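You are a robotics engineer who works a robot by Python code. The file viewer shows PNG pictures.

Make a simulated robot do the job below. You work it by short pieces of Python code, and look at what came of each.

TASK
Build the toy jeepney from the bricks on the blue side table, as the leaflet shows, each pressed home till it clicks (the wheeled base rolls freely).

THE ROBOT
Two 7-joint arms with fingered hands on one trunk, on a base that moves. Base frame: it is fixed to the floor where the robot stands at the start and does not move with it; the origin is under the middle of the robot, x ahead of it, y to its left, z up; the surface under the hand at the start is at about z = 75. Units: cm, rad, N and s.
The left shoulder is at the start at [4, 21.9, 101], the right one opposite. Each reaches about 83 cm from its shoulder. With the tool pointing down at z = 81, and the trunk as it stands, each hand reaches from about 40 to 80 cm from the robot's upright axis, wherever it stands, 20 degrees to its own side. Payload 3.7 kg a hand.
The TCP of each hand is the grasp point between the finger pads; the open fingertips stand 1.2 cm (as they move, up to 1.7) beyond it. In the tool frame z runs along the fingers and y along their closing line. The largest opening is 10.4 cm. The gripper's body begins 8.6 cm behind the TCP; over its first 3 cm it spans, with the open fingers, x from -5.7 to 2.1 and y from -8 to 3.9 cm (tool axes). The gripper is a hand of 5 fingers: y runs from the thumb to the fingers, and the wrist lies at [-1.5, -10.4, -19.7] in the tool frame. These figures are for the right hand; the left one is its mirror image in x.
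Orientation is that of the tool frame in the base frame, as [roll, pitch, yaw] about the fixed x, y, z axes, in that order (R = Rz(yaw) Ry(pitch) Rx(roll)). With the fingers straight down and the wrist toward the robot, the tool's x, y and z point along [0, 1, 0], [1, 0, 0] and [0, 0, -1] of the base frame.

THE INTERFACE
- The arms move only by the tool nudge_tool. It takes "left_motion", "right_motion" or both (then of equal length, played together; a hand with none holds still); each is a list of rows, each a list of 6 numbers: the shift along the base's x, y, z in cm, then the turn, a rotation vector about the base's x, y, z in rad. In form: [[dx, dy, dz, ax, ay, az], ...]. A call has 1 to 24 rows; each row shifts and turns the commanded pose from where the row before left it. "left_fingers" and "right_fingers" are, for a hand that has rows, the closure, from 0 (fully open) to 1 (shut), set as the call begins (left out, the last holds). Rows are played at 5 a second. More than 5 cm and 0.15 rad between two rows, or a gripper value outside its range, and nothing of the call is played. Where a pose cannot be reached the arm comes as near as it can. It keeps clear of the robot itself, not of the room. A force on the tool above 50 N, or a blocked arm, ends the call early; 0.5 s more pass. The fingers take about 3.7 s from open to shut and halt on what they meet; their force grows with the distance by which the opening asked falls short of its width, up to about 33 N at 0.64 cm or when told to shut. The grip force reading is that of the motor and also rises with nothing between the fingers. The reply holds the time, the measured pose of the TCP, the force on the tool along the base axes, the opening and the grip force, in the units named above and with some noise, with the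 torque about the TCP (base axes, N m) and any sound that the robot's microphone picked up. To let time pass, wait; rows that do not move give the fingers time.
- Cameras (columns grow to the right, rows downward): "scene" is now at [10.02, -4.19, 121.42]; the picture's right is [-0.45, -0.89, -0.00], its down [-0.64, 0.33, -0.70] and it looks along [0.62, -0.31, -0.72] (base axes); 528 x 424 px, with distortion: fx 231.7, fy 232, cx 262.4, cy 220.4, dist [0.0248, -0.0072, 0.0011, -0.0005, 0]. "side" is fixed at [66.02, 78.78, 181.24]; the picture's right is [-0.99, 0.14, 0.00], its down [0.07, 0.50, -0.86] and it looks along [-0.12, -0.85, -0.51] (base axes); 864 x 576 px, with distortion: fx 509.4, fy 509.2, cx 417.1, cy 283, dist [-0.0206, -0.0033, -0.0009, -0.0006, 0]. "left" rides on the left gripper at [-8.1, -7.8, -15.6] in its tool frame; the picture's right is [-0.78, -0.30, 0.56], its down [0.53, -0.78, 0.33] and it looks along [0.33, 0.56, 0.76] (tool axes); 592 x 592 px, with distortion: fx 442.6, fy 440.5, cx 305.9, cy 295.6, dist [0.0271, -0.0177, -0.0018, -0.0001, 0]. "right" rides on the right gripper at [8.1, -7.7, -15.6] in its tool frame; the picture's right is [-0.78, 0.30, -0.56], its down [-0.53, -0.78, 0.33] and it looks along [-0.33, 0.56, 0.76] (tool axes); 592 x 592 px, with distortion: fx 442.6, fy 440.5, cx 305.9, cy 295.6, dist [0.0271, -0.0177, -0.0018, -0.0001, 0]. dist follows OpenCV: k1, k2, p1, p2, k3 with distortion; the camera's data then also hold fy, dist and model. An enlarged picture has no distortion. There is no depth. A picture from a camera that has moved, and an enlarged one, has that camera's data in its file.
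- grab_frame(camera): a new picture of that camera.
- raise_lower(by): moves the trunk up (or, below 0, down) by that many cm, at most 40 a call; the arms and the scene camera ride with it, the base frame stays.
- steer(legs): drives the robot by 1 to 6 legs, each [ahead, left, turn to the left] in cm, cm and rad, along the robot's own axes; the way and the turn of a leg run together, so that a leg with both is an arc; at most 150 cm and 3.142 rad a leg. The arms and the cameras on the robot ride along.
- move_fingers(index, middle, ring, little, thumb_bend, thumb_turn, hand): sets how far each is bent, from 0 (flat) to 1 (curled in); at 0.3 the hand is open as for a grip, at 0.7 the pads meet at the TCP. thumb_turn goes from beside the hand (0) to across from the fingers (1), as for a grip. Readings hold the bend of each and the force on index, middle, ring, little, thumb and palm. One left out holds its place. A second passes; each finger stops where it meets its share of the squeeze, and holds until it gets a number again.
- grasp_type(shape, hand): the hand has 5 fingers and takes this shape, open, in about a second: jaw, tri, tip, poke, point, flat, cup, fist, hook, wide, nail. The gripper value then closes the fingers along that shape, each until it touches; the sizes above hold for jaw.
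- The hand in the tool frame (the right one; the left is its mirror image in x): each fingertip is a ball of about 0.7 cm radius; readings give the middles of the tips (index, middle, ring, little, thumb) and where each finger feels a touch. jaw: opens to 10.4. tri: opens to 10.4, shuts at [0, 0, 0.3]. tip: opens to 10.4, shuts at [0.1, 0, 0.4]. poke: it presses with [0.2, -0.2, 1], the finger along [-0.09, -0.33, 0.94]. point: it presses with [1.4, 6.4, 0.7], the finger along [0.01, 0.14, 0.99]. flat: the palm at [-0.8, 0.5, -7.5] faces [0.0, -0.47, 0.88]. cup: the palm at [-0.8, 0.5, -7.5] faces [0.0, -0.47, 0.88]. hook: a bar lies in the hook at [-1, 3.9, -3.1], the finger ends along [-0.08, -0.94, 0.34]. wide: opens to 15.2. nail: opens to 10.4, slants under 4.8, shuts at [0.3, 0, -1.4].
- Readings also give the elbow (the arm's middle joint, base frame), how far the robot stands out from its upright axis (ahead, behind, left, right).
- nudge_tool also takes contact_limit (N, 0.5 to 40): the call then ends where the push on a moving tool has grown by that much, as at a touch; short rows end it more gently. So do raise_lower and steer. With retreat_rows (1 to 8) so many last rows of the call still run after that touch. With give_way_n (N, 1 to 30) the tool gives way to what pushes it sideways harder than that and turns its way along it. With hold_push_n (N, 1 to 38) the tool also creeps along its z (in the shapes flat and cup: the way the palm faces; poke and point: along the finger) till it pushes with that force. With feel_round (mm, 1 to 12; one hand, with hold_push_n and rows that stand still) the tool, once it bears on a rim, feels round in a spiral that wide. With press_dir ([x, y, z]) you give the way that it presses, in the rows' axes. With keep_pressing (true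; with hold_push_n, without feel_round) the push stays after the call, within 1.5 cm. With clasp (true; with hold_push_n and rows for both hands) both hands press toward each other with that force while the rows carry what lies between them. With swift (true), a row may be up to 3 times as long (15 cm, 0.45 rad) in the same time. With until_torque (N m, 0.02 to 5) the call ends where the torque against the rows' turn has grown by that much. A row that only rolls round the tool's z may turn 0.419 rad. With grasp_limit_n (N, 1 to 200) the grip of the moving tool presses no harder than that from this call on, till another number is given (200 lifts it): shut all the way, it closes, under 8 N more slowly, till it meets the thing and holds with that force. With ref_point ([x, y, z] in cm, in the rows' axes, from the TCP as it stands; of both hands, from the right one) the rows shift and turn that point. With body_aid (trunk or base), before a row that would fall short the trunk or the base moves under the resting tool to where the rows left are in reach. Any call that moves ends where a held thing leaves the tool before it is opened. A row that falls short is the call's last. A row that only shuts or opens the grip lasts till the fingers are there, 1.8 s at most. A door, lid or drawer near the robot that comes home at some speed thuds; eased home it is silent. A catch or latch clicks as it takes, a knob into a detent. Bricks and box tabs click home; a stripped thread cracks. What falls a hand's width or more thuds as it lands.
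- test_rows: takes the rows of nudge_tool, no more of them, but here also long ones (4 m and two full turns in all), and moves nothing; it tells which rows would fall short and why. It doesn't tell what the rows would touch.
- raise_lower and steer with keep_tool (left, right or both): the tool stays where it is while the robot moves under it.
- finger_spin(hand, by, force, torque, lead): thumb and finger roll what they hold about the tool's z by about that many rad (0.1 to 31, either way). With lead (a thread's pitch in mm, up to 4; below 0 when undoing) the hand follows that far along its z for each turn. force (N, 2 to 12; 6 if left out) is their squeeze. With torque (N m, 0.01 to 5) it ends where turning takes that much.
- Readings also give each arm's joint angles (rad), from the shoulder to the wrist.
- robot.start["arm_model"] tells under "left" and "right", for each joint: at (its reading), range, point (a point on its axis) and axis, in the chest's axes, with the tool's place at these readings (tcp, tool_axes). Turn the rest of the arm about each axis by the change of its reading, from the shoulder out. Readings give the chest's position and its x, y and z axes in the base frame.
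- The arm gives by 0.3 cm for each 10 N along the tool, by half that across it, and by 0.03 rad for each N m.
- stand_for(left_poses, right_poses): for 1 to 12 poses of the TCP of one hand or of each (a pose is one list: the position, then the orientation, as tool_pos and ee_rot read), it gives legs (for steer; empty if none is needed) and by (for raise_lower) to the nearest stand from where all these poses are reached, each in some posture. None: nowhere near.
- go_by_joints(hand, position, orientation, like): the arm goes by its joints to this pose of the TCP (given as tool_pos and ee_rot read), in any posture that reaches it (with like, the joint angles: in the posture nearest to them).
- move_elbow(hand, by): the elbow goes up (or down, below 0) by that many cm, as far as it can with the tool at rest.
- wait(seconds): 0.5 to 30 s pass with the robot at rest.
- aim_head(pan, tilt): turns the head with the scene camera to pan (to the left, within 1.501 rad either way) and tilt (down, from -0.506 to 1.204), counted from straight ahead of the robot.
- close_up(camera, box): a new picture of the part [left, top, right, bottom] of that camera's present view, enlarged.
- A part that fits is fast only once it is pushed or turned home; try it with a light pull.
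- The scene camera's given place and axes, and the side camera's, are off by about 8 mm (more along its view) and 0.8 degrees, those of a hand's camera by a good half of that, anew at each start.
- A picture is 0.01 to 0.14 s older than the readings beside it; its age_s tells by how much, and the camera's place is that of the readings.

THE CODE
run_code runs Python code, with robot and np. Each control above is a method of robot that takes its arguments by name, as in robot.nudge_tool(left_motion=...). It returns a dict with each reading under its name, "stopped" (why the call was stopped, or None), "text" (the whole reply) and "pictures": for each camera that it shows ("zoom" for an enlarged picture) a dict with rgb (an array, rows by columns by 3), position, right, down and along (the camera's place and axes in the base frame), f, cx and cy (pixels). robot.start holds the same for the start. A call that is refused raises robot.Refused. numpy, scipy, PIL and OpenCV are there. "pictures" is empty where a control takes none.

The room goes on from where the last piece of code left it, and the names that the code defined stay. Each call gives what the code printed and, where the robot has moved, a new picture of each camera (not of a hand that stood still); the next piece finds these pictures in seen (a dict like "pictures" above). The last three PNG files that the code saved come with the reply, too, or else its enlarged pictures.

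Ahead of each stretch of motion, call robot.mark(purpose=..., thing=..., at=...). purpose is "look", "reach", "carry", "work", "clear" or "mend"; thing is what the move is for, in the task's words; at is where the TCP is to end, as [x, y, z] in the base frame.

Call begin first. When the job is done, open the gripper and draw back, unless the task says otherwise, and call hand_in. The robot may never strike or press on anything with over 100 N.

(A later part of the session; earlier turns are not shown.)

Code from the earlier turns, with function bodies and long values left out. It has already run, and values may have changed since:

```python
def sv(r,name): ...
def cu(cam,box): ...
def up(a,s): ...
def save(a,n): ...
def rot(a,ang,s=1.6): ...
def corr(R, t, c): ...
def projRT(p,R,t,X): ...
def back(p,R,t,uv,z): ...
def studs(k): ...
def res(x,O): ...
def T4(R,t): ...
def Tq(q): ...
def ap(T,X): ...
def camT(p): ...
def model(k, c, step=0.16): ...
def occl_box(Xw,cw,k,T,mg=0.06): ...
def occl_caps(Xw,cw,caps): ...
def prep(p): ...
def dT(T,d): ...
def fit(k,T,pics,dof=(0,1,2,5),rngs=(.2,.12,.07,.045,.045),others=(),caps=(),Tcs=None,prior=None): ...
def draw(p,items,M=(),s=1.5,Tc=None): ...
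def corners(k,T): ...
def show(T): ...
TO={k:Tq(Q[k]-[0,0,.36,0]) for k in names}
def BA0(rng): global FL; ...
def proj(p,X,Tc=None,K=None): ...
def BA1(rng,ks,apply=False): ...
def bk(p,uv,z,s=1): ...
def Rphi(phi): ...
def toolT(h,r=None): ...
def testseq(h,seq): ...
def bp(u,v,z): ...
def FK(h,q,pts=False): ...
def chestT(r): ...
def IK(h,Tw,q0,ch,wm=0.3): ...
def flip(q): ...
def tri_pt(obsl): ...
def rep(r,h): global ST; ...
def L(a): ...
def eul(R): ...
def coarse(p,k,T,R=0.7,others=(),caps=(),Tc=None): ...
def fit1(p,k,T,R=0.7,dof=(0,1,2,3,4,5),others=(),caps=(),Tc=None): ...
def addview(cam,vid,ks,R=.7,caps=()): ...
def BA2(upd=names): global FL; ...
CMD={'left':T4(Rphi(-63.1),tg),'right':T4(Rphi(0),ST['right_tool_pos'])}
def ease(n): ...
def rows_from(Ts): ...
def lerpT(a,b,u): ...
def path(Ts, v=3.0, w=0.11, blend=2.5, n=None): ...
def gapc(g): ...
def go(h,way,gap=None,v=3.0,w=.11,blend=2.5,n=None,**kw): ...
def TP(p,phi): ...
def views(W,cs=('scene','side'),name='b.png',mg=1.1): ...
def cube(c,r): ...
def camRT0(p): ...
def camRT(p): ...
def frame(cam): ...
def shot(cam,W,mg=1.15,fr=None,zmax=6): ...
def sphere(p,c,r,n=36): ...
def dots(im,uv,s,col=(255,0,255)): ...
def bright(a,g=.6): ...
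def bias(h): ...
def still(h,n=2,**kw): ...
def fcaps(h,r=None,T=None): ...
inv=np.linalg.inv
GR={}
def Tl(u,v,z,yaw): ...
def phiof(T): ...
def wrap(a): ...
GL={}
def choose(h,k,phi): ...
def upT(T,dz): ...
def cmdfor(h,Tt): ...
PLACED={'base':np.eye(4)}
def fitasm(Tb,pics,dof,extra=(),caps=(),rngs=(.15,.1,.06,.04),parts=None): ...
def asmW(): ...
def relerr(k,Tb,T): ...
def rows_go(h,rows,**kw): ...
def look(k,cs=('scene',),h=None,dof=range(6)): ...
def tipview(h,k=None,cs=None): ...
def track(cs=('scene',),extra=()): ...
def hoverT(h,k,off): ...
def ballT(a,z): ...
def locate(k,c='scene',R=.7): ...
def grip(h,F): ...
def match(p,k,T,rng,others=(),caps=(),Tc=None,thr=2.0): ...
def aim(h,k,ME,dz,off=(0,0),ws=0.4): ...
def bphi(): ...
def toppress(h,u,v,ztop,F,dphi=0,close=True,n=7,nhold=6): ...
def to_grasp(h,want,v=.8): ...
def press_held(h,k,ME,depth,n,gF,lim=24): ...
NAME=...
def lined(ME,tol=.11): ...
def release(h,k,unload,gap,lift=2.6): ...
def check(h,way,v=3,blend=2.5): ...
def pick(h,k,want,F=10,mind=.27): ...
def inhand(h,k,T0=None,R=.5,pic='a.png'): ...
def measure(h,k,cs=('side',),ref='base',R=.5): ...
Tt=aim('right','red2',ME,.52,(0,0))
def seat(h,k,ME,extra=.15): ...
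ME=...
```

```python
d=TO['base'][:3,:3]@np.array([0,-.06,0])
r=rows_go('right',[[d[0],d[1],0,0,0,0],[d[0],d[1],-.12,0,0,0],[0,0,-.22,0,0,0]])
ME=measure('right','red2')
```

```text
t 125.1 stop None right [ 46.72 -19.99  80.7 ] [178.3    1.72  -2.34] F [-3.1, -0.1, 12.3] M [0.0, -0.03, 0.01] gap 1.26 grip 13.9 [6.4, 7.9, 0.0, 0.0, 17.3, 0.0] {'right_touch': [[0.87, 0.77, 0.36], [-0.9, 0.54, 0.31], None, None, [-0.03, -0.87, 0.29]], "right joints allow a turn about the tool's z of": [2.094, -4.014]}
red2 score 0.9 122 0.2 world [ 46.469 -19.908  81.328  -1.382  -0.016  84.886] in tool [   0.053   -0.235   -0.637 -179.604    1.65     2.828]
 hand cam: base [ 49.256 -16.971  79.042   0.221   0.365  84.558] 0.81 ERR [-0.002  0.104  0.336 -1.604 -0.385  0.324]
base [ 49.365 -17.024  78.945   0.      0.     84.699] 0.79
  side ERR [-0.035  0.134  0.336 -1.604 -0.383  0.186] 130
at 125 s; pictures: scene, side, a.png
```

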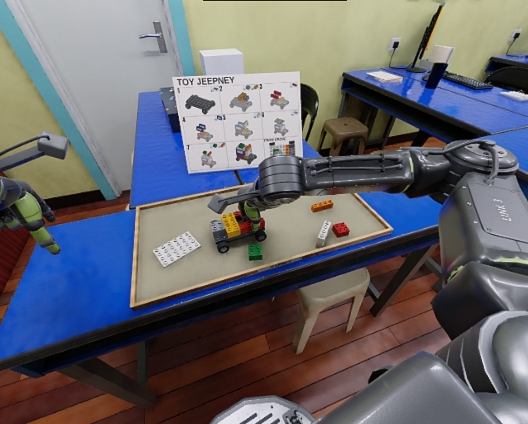

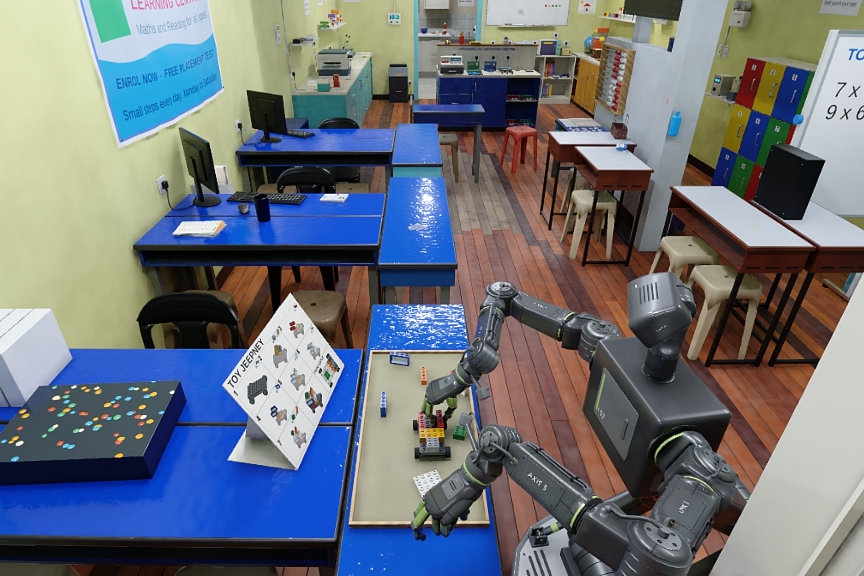

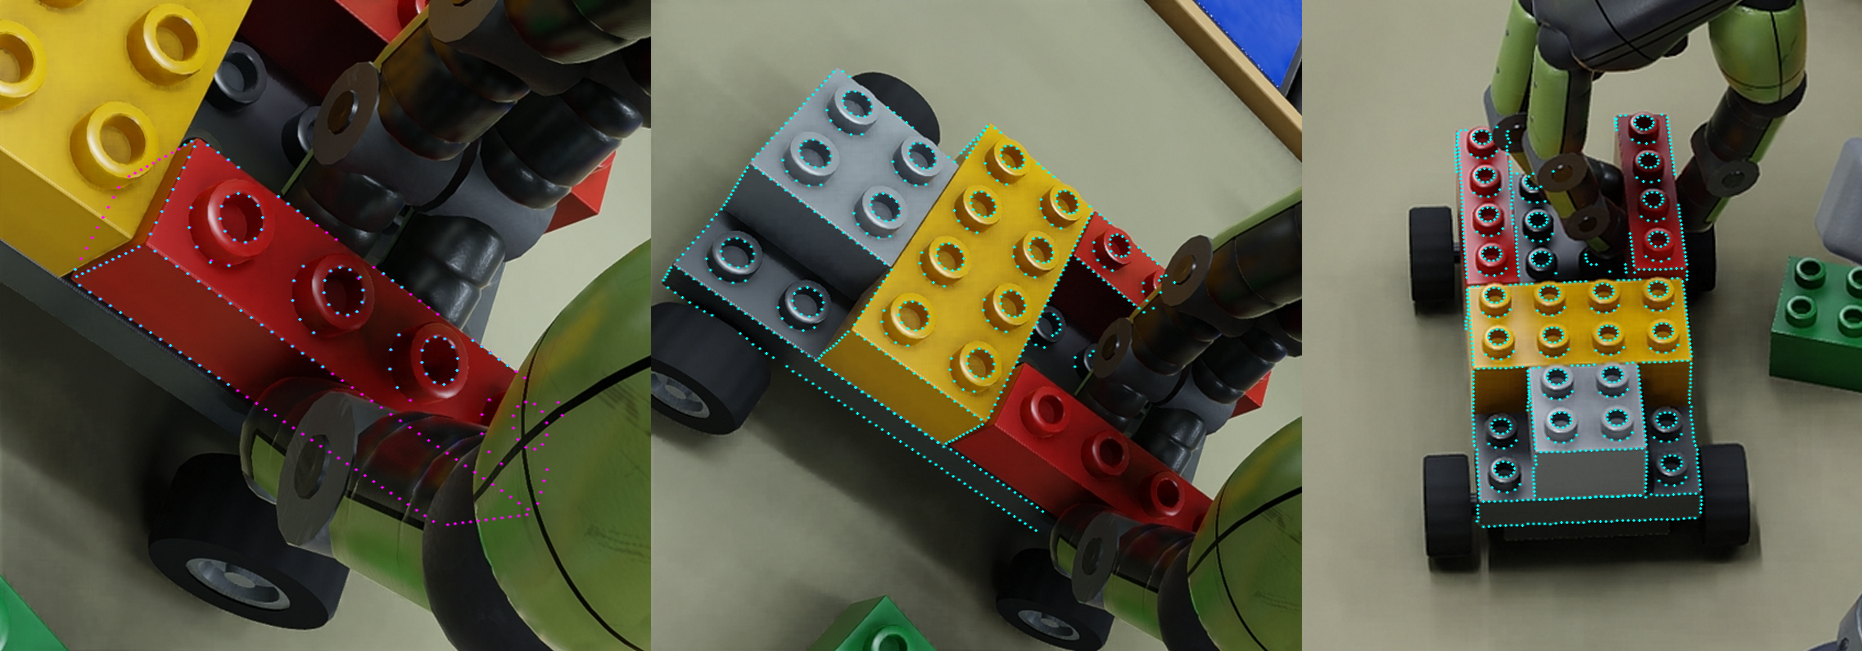

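```python
d=TO['base'][:3,:3]@np.array([0,-.02,0])
r=rows_go('right',[[0,0,.28,0,0,0],[d[0],d[1],.28,0,0,-.003],[0]*6,[0]*6])
ME=measure('right','red2')
```

```text
t 126.0 stop None right [ 46.94 -20.04  80.75] [178.59   1.72  -2.34] F [-0.4, -0.6, 4.1] M [0.04, 0.01, 0.0] gap 1.24 grip 13.8 [6.1, 7.0, 0.0, 0.0, 14.3, 0.0] {'left_mean force': [0.21, 0.23, -0.14], 'right_mean force': [-0.77, -0.05, 3.62], 'right_touch': [[0.9, 0.71, 0.22], [-0.87, 0.56, 0.32], None, None, [0.03, -0.91, 0.3]], "right joints allow a turn about the tool's z of": [1.92, -3.84]}
red2 score 0.85 121 0.21 world [ 46.739 -19.937  81.336   1.428  -0.392  84.849] in tool [   0.077   -0.19    -0.594 -177.08     2.039    2.867]
 hand cam: base [ 49.367 -16.975  79.106   0.127   0.359  84.545] 0.82 ERR [-0.012 -0.061  0.285  1.301 -0.747  0.314]
base [ 49.363 -17.022  78.945   0.      0.     84.661] 0.81
  side ERR [-0.027 -0.054  0.285  1.298 -0.752 -0.133] 142
at 126 s; pictures: scene, side, a.png
```

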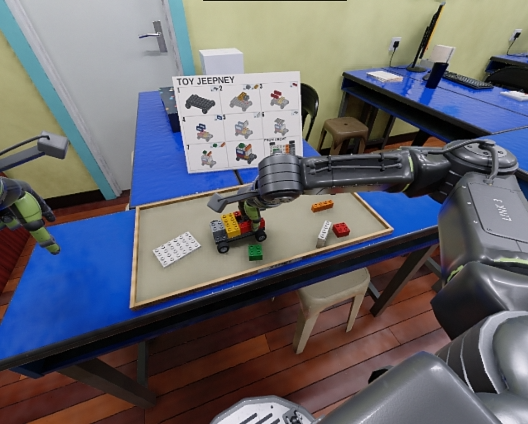

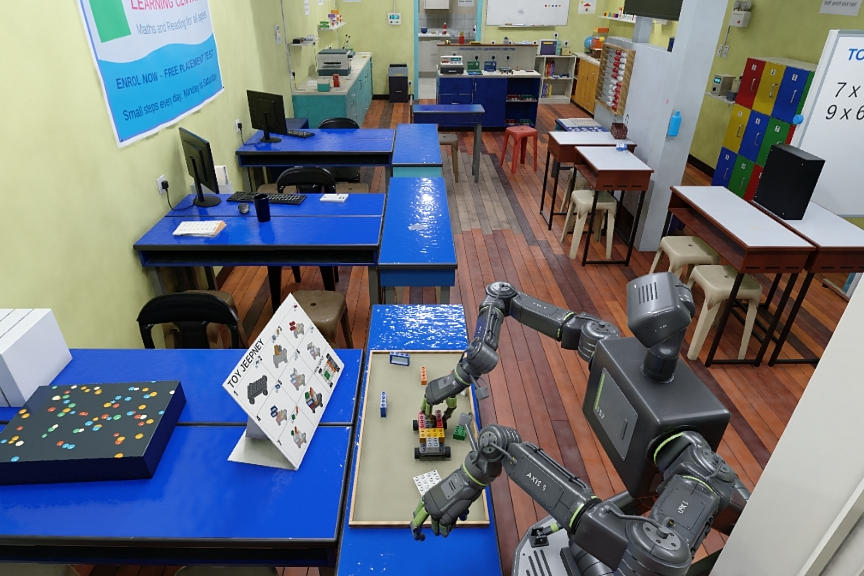

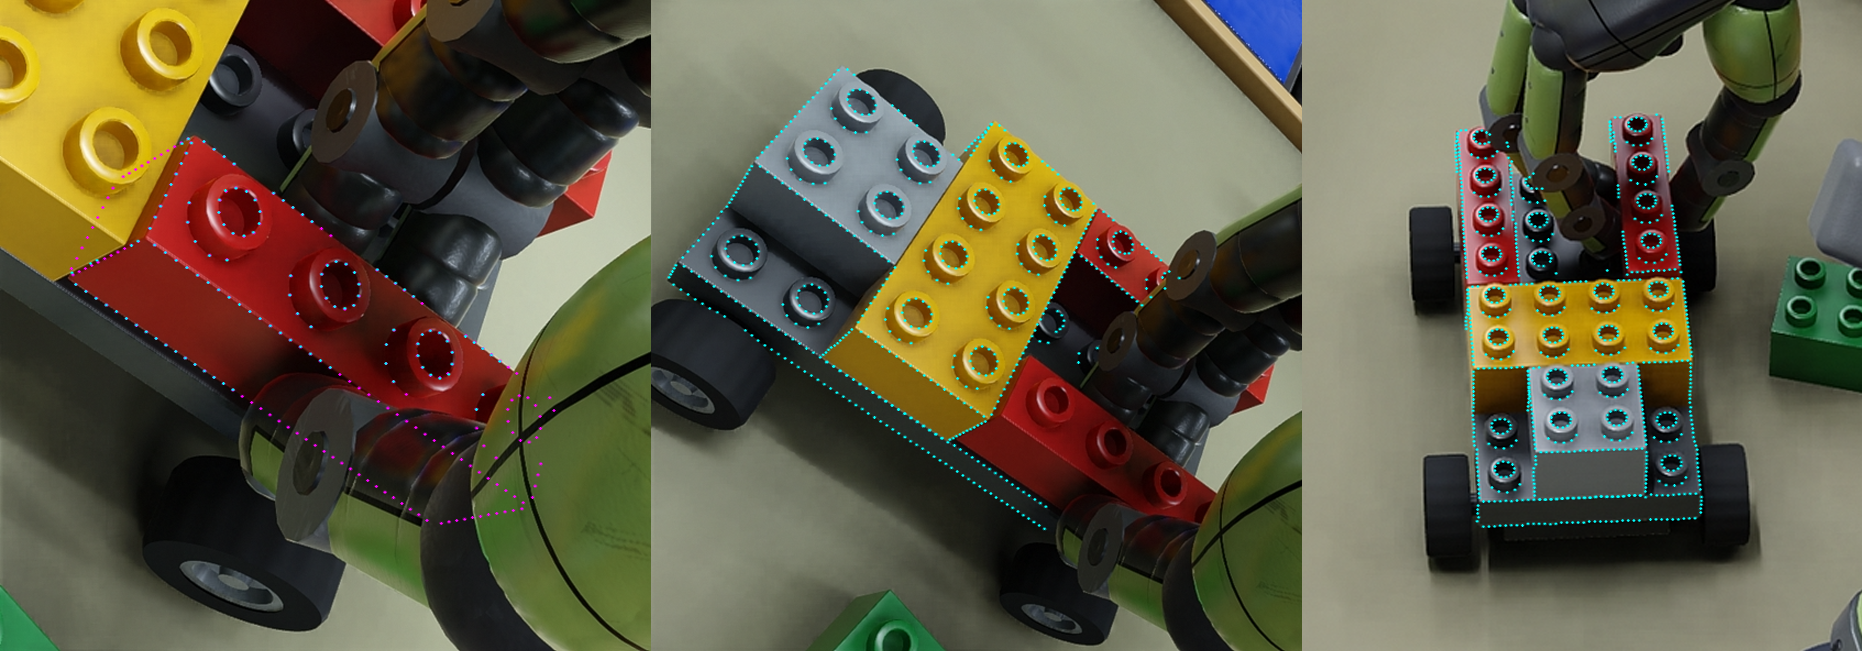

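```python
robot.mark(purpose='work',thing='red 1x4 brick',at=L(toolT('right')[:3,3]-[0,0,.3]))
r=rows_go('right',[[-.025,0,-.22,0,0,0]]*4)
ME=measure('right','red2')
```

```text
t 127.1 stop None right [ 46.88 -19.96  80.39] [178.13   1.49  -2.39] F [-1.1, 0.4, 13.6] M [0.04, -0.02, -0.01] gap 1.23 grip 14.6 [11.2, 7.3, 0.1, 0.0, 16.3, 0.1] {'right_touch': [[0.93, 0.89, 0.59], [-0.86, 0.53, 0.23], None, None, [0.06, -0.95, 0.3]], "right joints allow a turn about the tool's z of": [2.094, -4.014]}
red2 score 0.88 120 0.2 world [ 46.671 -19.88   81.031   1.16   -1.104  84.78 ] in tool [   0.054   -0.191   -0.65  -176.9      2.499    2.91 ]
 hand cam: base [ 49.304 -16.881  79.022   0.244   0.188  84.526] 0.83 ERR [-0.043 -0.056  0.069  0.918 -1.289  0.27 ]
base [ 49.372 -16.925  78.945   0.      0.     84.66 ] 0.75
  side ERR [-0.061 -0.039  0.069  0.914 -1.292 -0.105] 133
at 127 s; pictures: scene, side, a.png
```

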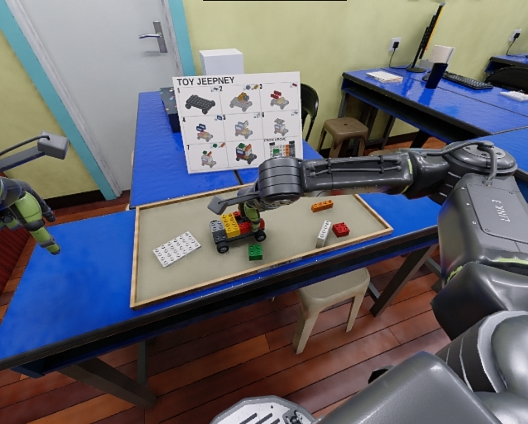

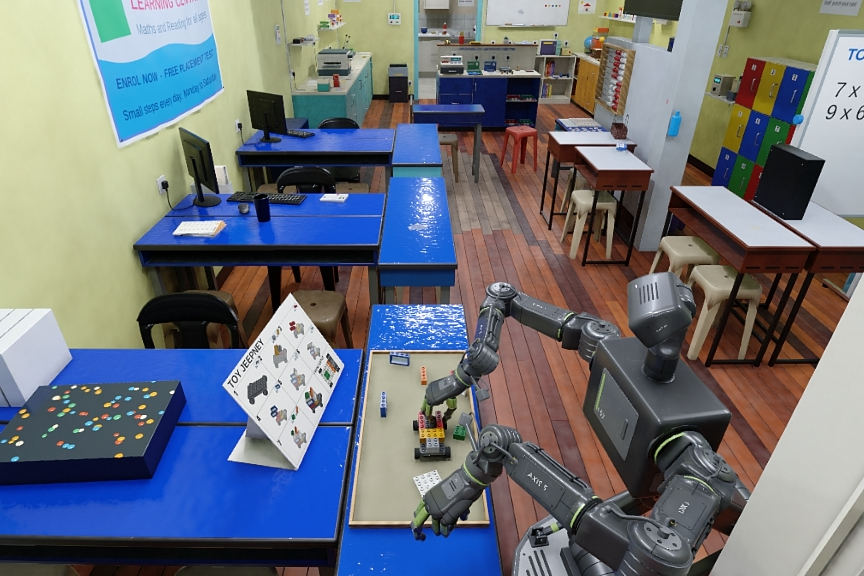

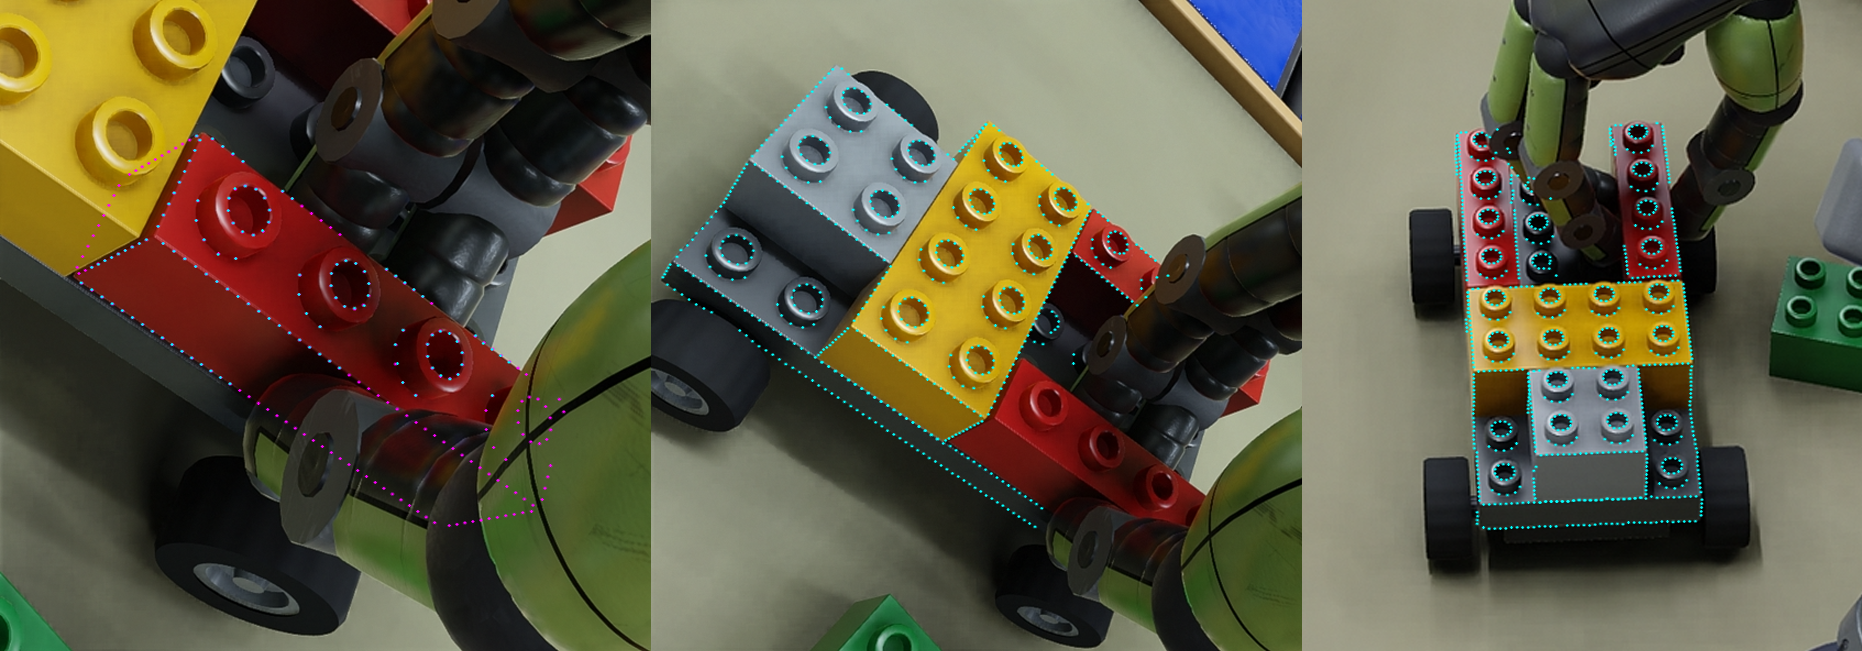

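```python
r=rows_go('right',[[-.02,0,-.18,0,0,0]]*4,contact_limit=14)
ME=measure('right','red2')
```

```text
t 128.3 stop None right [ 47.   -19.93  80.44] [177.45   1.49  -2.39] F [-2.5, -0.1, 24.7] M [0.13, -0.13, -0.02] gap 1.2 grip 14.0 [19.5, 6.6, 0.1, 0.1, 17.6, 0.1] {'right_touch': [[1.05, 0.84, 0.82], [-0.88, 0.46, 0.29], None, None, [0.07, -1.06, 0.26]], "right joints allow a turn about the tool's z of": [1.745, -4.014]}
red2 score 0.89 118 0.18 world [ 46.705 -19.859  81.081  -0.11   -1.013  84.741] in tool [   0.042   -0.269   -0.655 -177.481    2.37     2.975]
 hand cam: base [ 49.374 -16.868  79.116   0.145   0.44   84.517] 0.79 ERR [-0.048 -0.025  0.014 -0.253 -1.452  0.225]
base [ 49.375 -16.907  78.945   0.      0.     84.677] 0.77
  side ERR [-0.068 -0.009  0.014 -0.257 -1.452 -0.063] 127
at 128 s; pictures: scene, side, a.png
```

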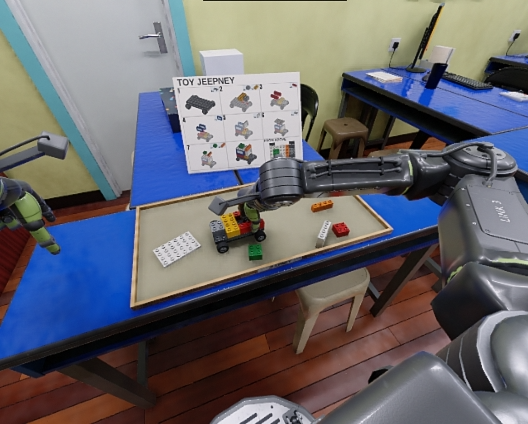

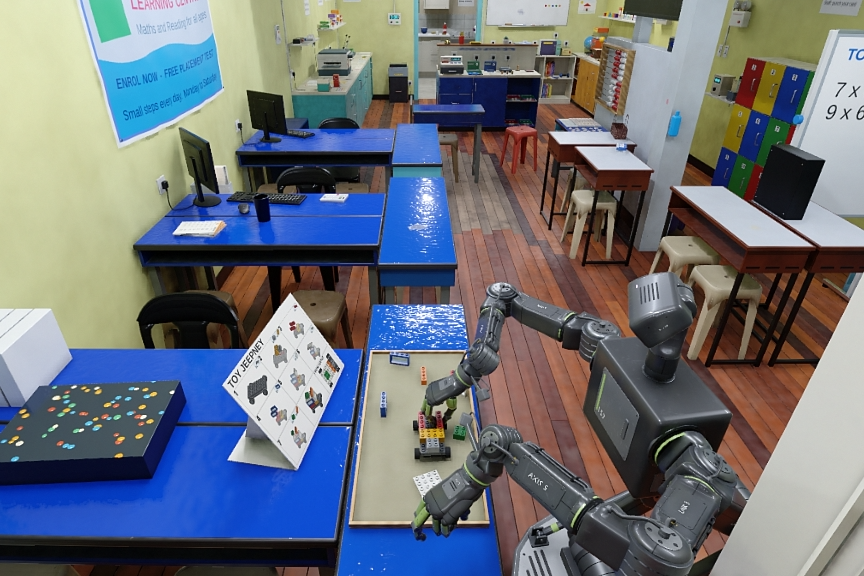

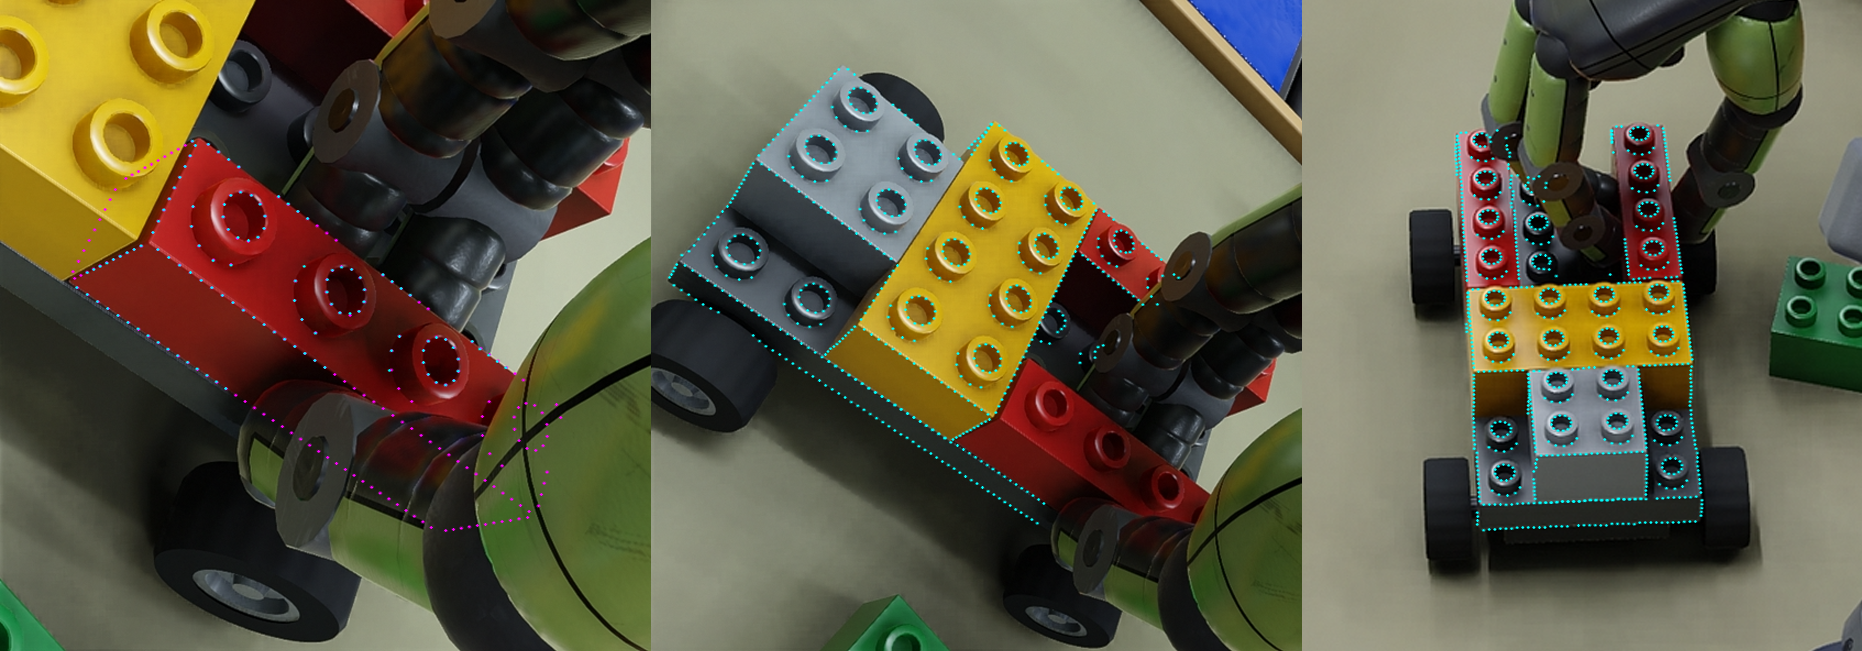

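```python
print(show(CMD['right']))
r=rows_go('right',[[.02,0,.55,0,0,0]]*3)
r=rows_go('right',[[0]*6],right_fingers=gapc(2.4))
r=go('right',[upT(CMD['right'],2.5)],n=3)
track(('side',),[('red2',TO['base']@GL['red2'])])
r=toppress('right',-2.3,2.3,1.92,20,n=5)
```

```text
[ 46.678 -19.945  78.865 178.51    1.873  87.488]
t 129.3 stop None right [ 46.78 -20.05  80.44] [178.82   1.78  -2.51] F [-0.5, -0.2, 0.2] M [0.03, 0.0, -0.01] gap 1.14 grip 13.8 [6.2, 7.5, 0.1, 0.0, 14.0, 0.1] {'right_touch': [[0.96, 0.74, 0.34], [-0.95, 0.64, 0.35], None, None, [-0.03, -0.91, 0.37]], "right joints allow a turn about the tool's z of": [1.92, -4.014]}
t 130.6 stop None right [ 46.74 -20.06  80.45] [178.76   1.83  -2.39] F [0.0, 0.2, -0.1] M [0.03, 0.0, 0.04] gap 2.46 grip 0.0 [0.0, 0.7, 0.0, 0.0, 0.0, 0.0] {'left_mean force': [-0.22, -0.05, 0.33], 'right_mean force': [-0.13, 0.0, 0.2], 'right_touch': [None, [-0.82, 4.06, -0.17], None, None, None], "right joints allow a turn about the tool's z of": [1.92, -4.014]}
t 131.8 stop None right [ 46.71 -20.15  83.06] [178.76   1.83  -2.39] F [-0.2, -0.5, -0.1] M [-0.03, 0.02, 0.01] gap 2.45 grip 0.0 [0.0, 0.1, 0.0, 0.1, 0.0, 0.1] {"right joints allow a turn about the tool's z of": [1.92, -3.84]}
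base [ 49.413 -17.124  78.945   0.      0.     85.278] 0.77
t 133.2 stop None right [ 46.89 -19.16  82.82] [179.74  -0.06  -4.74] F [-1.4, 0.1, 0.6] M [0.01, -0.01, 0.01] gap 0.0 grip 9.3 [0.0, 0.0, 0.0, 0.0, 0.1, 0.0] {"right joints allow a turn about the tool's z of": [1.92, -3.84]}
t 134.9 stop None right [ 47.02 -19.07  82.2 ] [179.05  -0.06  -4.69] F [-1.7, -0.8, 19.0] M [-0.05, 0.11, -0.05] gap 0.0 grip 12.5 [7.2, 0.1, 0.0, 0.0, 21.4, 0.0] {'left_mean force': [-0.1, 0.08, 0.03], 'right_mean force': [-0.53, 0.0, 13.54], 'right_touch': [[0.93, 0.04, 0.71], None, None, None, [-0.15, -0.44, 0.59]], "right joints allow a turn about the tool's z of": [1.92, -4.014], 'heard': 'click'}
[[ 0.79  0.19  0.3 ]
 [-0.92  0.04  0.18]
 [ 0.03 -0.52  0.19]]
at 135 s; pictures: scene, right, side, 443_zoom.png
```

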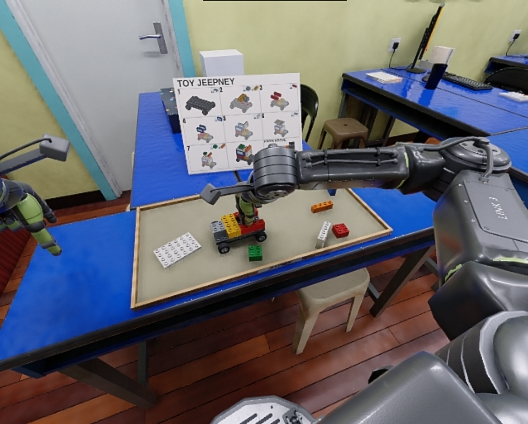

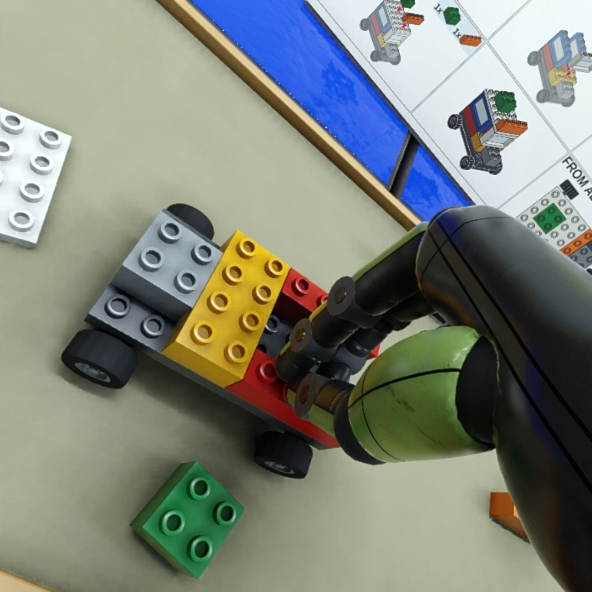

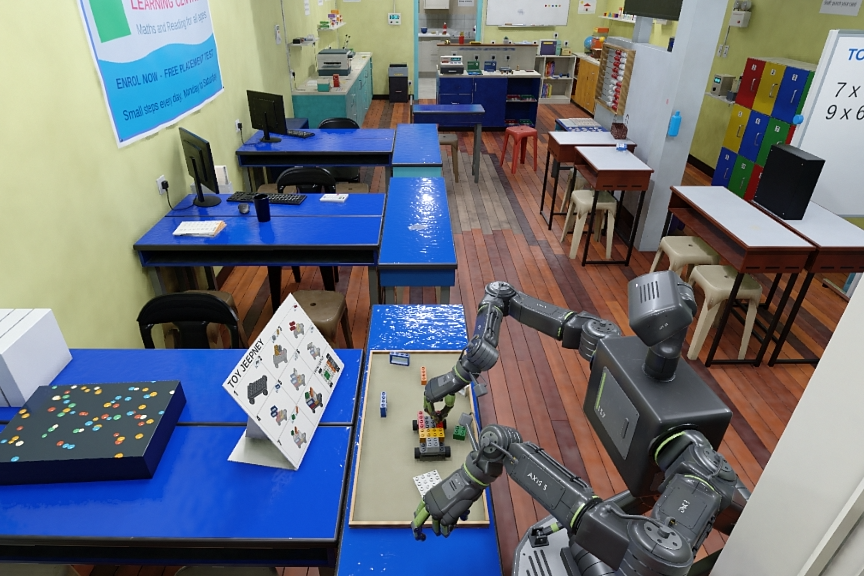

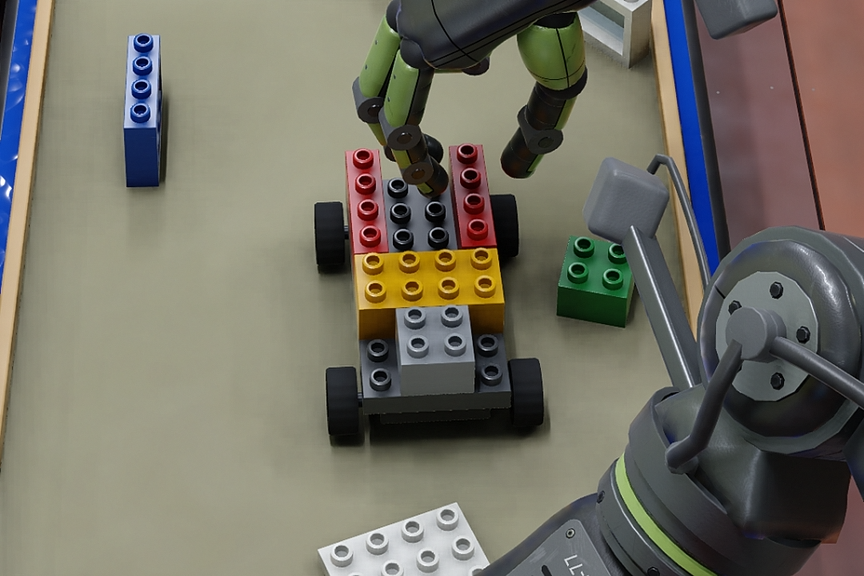

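```python
PLACED['red2']=GL['red2']
robot.mark(purpose='clear',thing='red 1x4 brick',at=L(toolT('right')[:3,3]+[0,0,2]))
r=rows_go('right',[[0,0,z,0,0,0] for z in(.7,.7,1.6)]); CMD['right']=toolT('right')
Tg=TO['blue1']; ph=show(Tg)[5]-90
robot.mark(purpose='reach',thing='blue window brick',at=L(Tg[:3,3]-[0,0,.6]))
Th=TP(Tg[:3,3]+Rphi(ph)@[0,.15,-2.2],ph)
way=[upT(CMD['right'],1.5),upT(Th,3.5),Th]
r=go('right',way,gap=2.6,v=2.4,blend=2)
T,p,m=inhand('right','blue1',Tg)
look('red2',('side','right'),dof=(2,3,4))
```

```text
t 136.2 stop None right [ 47.   -19.23  84.17] [179.79  -0.11  -4.69] F [-0.2, 0.6, -0.4] M [-0.04, -0.02, -0.01] gap 0.0 grip 8.6 [0.1, 0.1, 0.0, 0.0, 0.0, 0.1] {"right joints allow a turn about the tool's z of": [1.92, -3.84]}
t 138.8 stop None right [ 61.06 -31.2   81.76] [179.91   0.06  -6.63] F [0.0, -0.1, 0.7] M [-0.01, 0.0, 0.0] gap 2.51 grip 0.0 [0.0, 0.0, 0.0, 0.0, 0.0, 0.1] {"right joints allow a turn about the tool's z of": [1.92, -1.571]}
blue1 score 0.9 208 0.21 world [ 60.848 -31.005  79.735  -0.052   0.005  83.163] in tool [   0.171   -0.236    2.024 -179.961    0.052    0.203]
  side base [ 49.426 -17.114  78.945   0.      0.     85.4  ] ERR [-0.    -0.     0.004  0.299 -0.048  0.   ] 158
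code15:15: RuntimeWarning: Mean of empty slice.
  s=((2*en-tot)/(tot+16)).mean(1); d=D[s.argmax()]/sc
numpy/_core/_methods.py:136: RuntimeWarning: invalid value encountered in divide
  ret = um.true_divide(
  right base [ 49.726 -16.5    78.829   0.      0.     85.278] ERR [ 0.  0.  0.  0.  0. -0.] 0
at 139 s; pictures: scene, right, side, a.png, b.png
```

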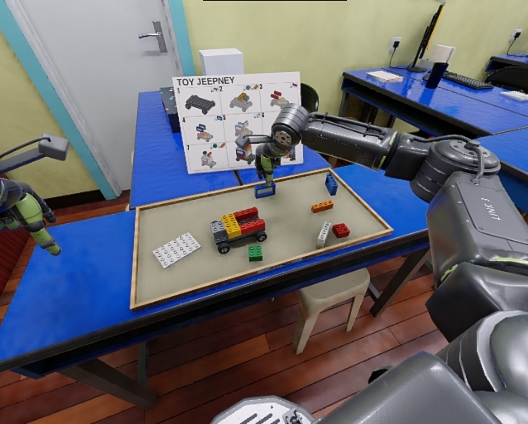

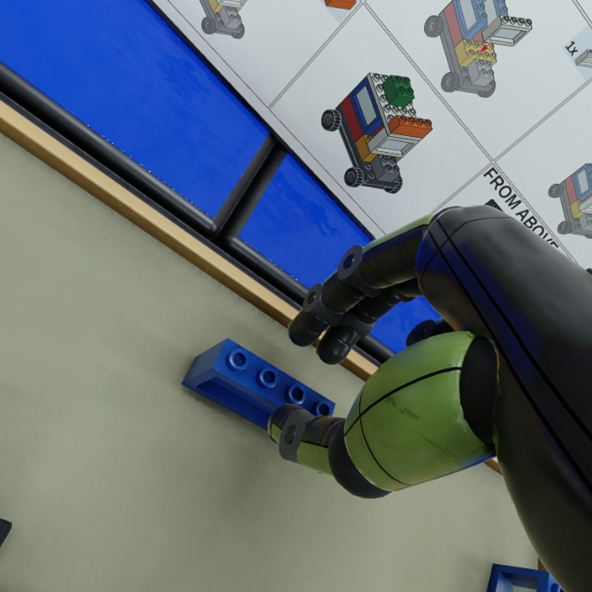

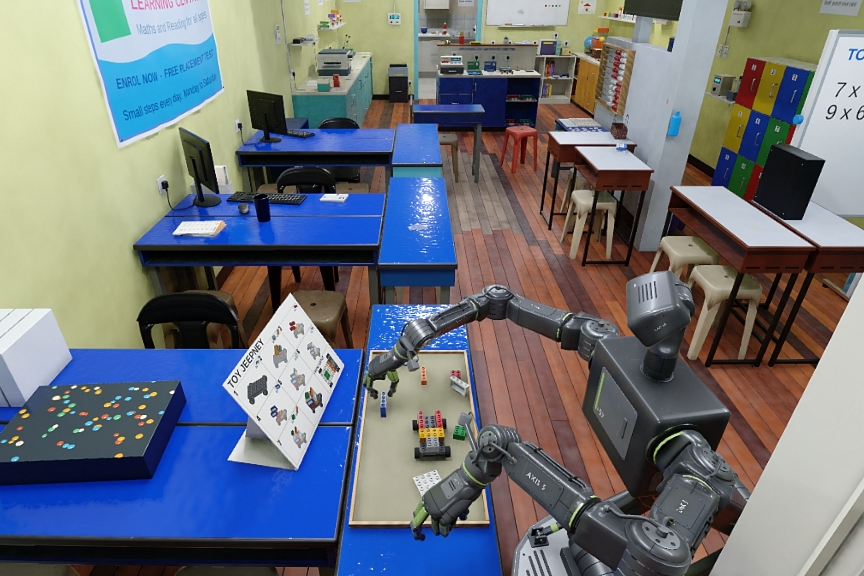

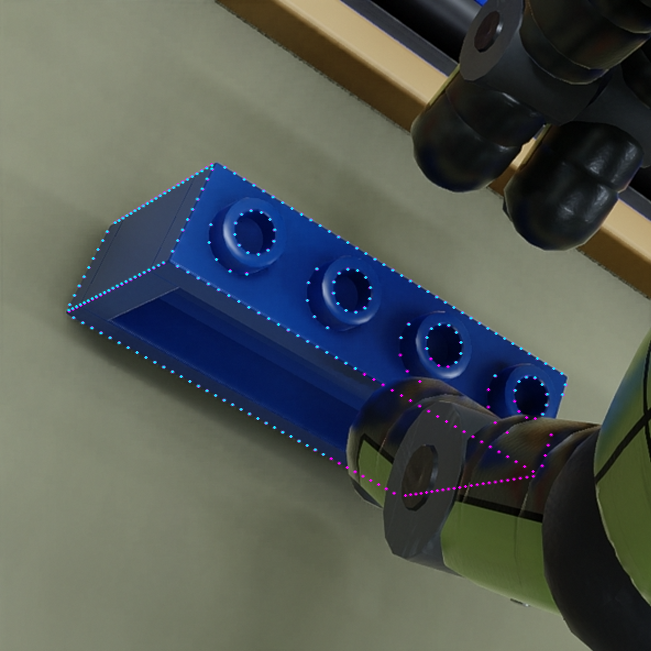

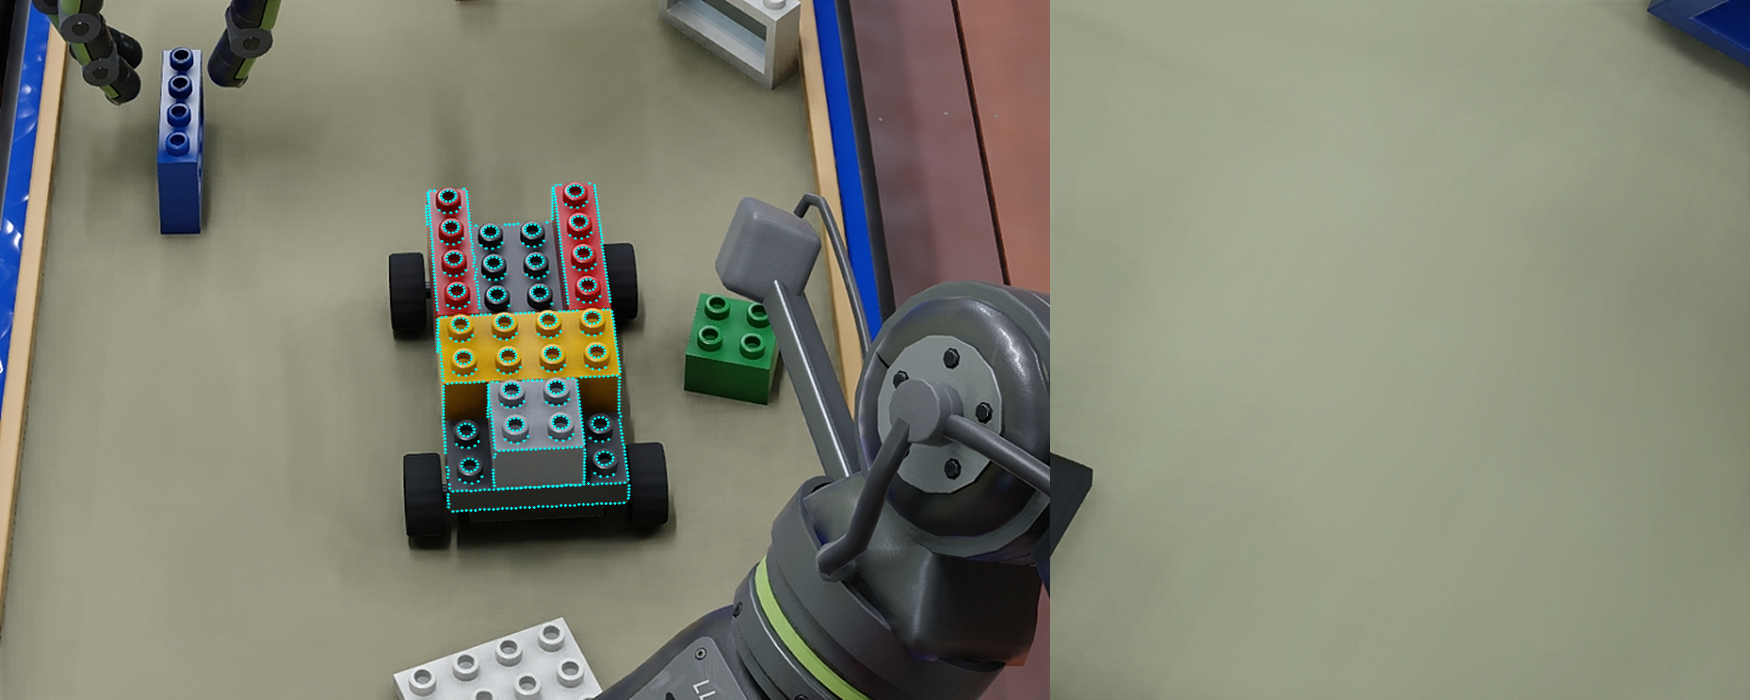

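```python
track(('scene','side'))
r=to_grasp('right',[0,-.1,-.55]); T,p,m=inhand('right','blue1',TO['blue1'],pic=None)
r=grip('right',11); print(r['right_fingertips']); T,p,m=inhand('right','blue1',TO['blue1'])
views(cube(TO['blue1'][:3,3],3.5),('side',),'c.png')
```

```text
base [ 49.419 -17.12   78.945   0.      0.     85.376] 0.84
t 140.3 stop None right [ 60.86 -30.96  79.02] [179.91   0.11  -7.09] F [-0.6, 0.1, 0.2] M [-0.02, -0.03, 0.0] gap 2.51 grip 0.3 [0.0, 0.1, 0.0, 0.0, 0.1, 0.0] {"right joints allow a turn about the tool's z of": [1.92, -1.571]}
blue1 score 0.87 189 0.28 world [ 60.721 -31.003  79.586  -0.063   0.172  83.074] in tool [  -0.061   -0.131   -0.566 -179.972   -0.057   -0.167]
t 141.8 stop None right [ 60.84 -30.97  79.03] [179.91   0.11  -7.21] F [-0.4, -0.8, -0.2] M [0.0, -0.02, 0.03] gap 0.74 grip 10.9 [5.8, 3.7, 0.0, 0.0, 8.4, 0.0] {'left_mean force': [-0.01, -0.21, -0.03], 'right_mean force': [0.14, 0.0, -0.09], 'right_touch': [[0.82, 0.74, -0.19], [-1.08, 0.45, 0.3], None, None, [0.0, -0.69, -0.14]], "right joints allow a turn about the tool's z of": [1.92, -1.571]}
[[0.81, 0.75, 0.46], [-0.88, 1.02, 0.29], [-2.46, -0.75, -6.0], [-3.6, -0.8, -6.69], [0.03, -1.14, 0.24]]
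blue1 score 0.25 101 0.57 world [ 60.629 -30.939  80.062  -5.846   0.097  89.368] in tool [  0.002  -0.212  -1.032 174.231   0.027  -6.576]
at 142 s; pictures: scene, right, side, a.png, c.png
```

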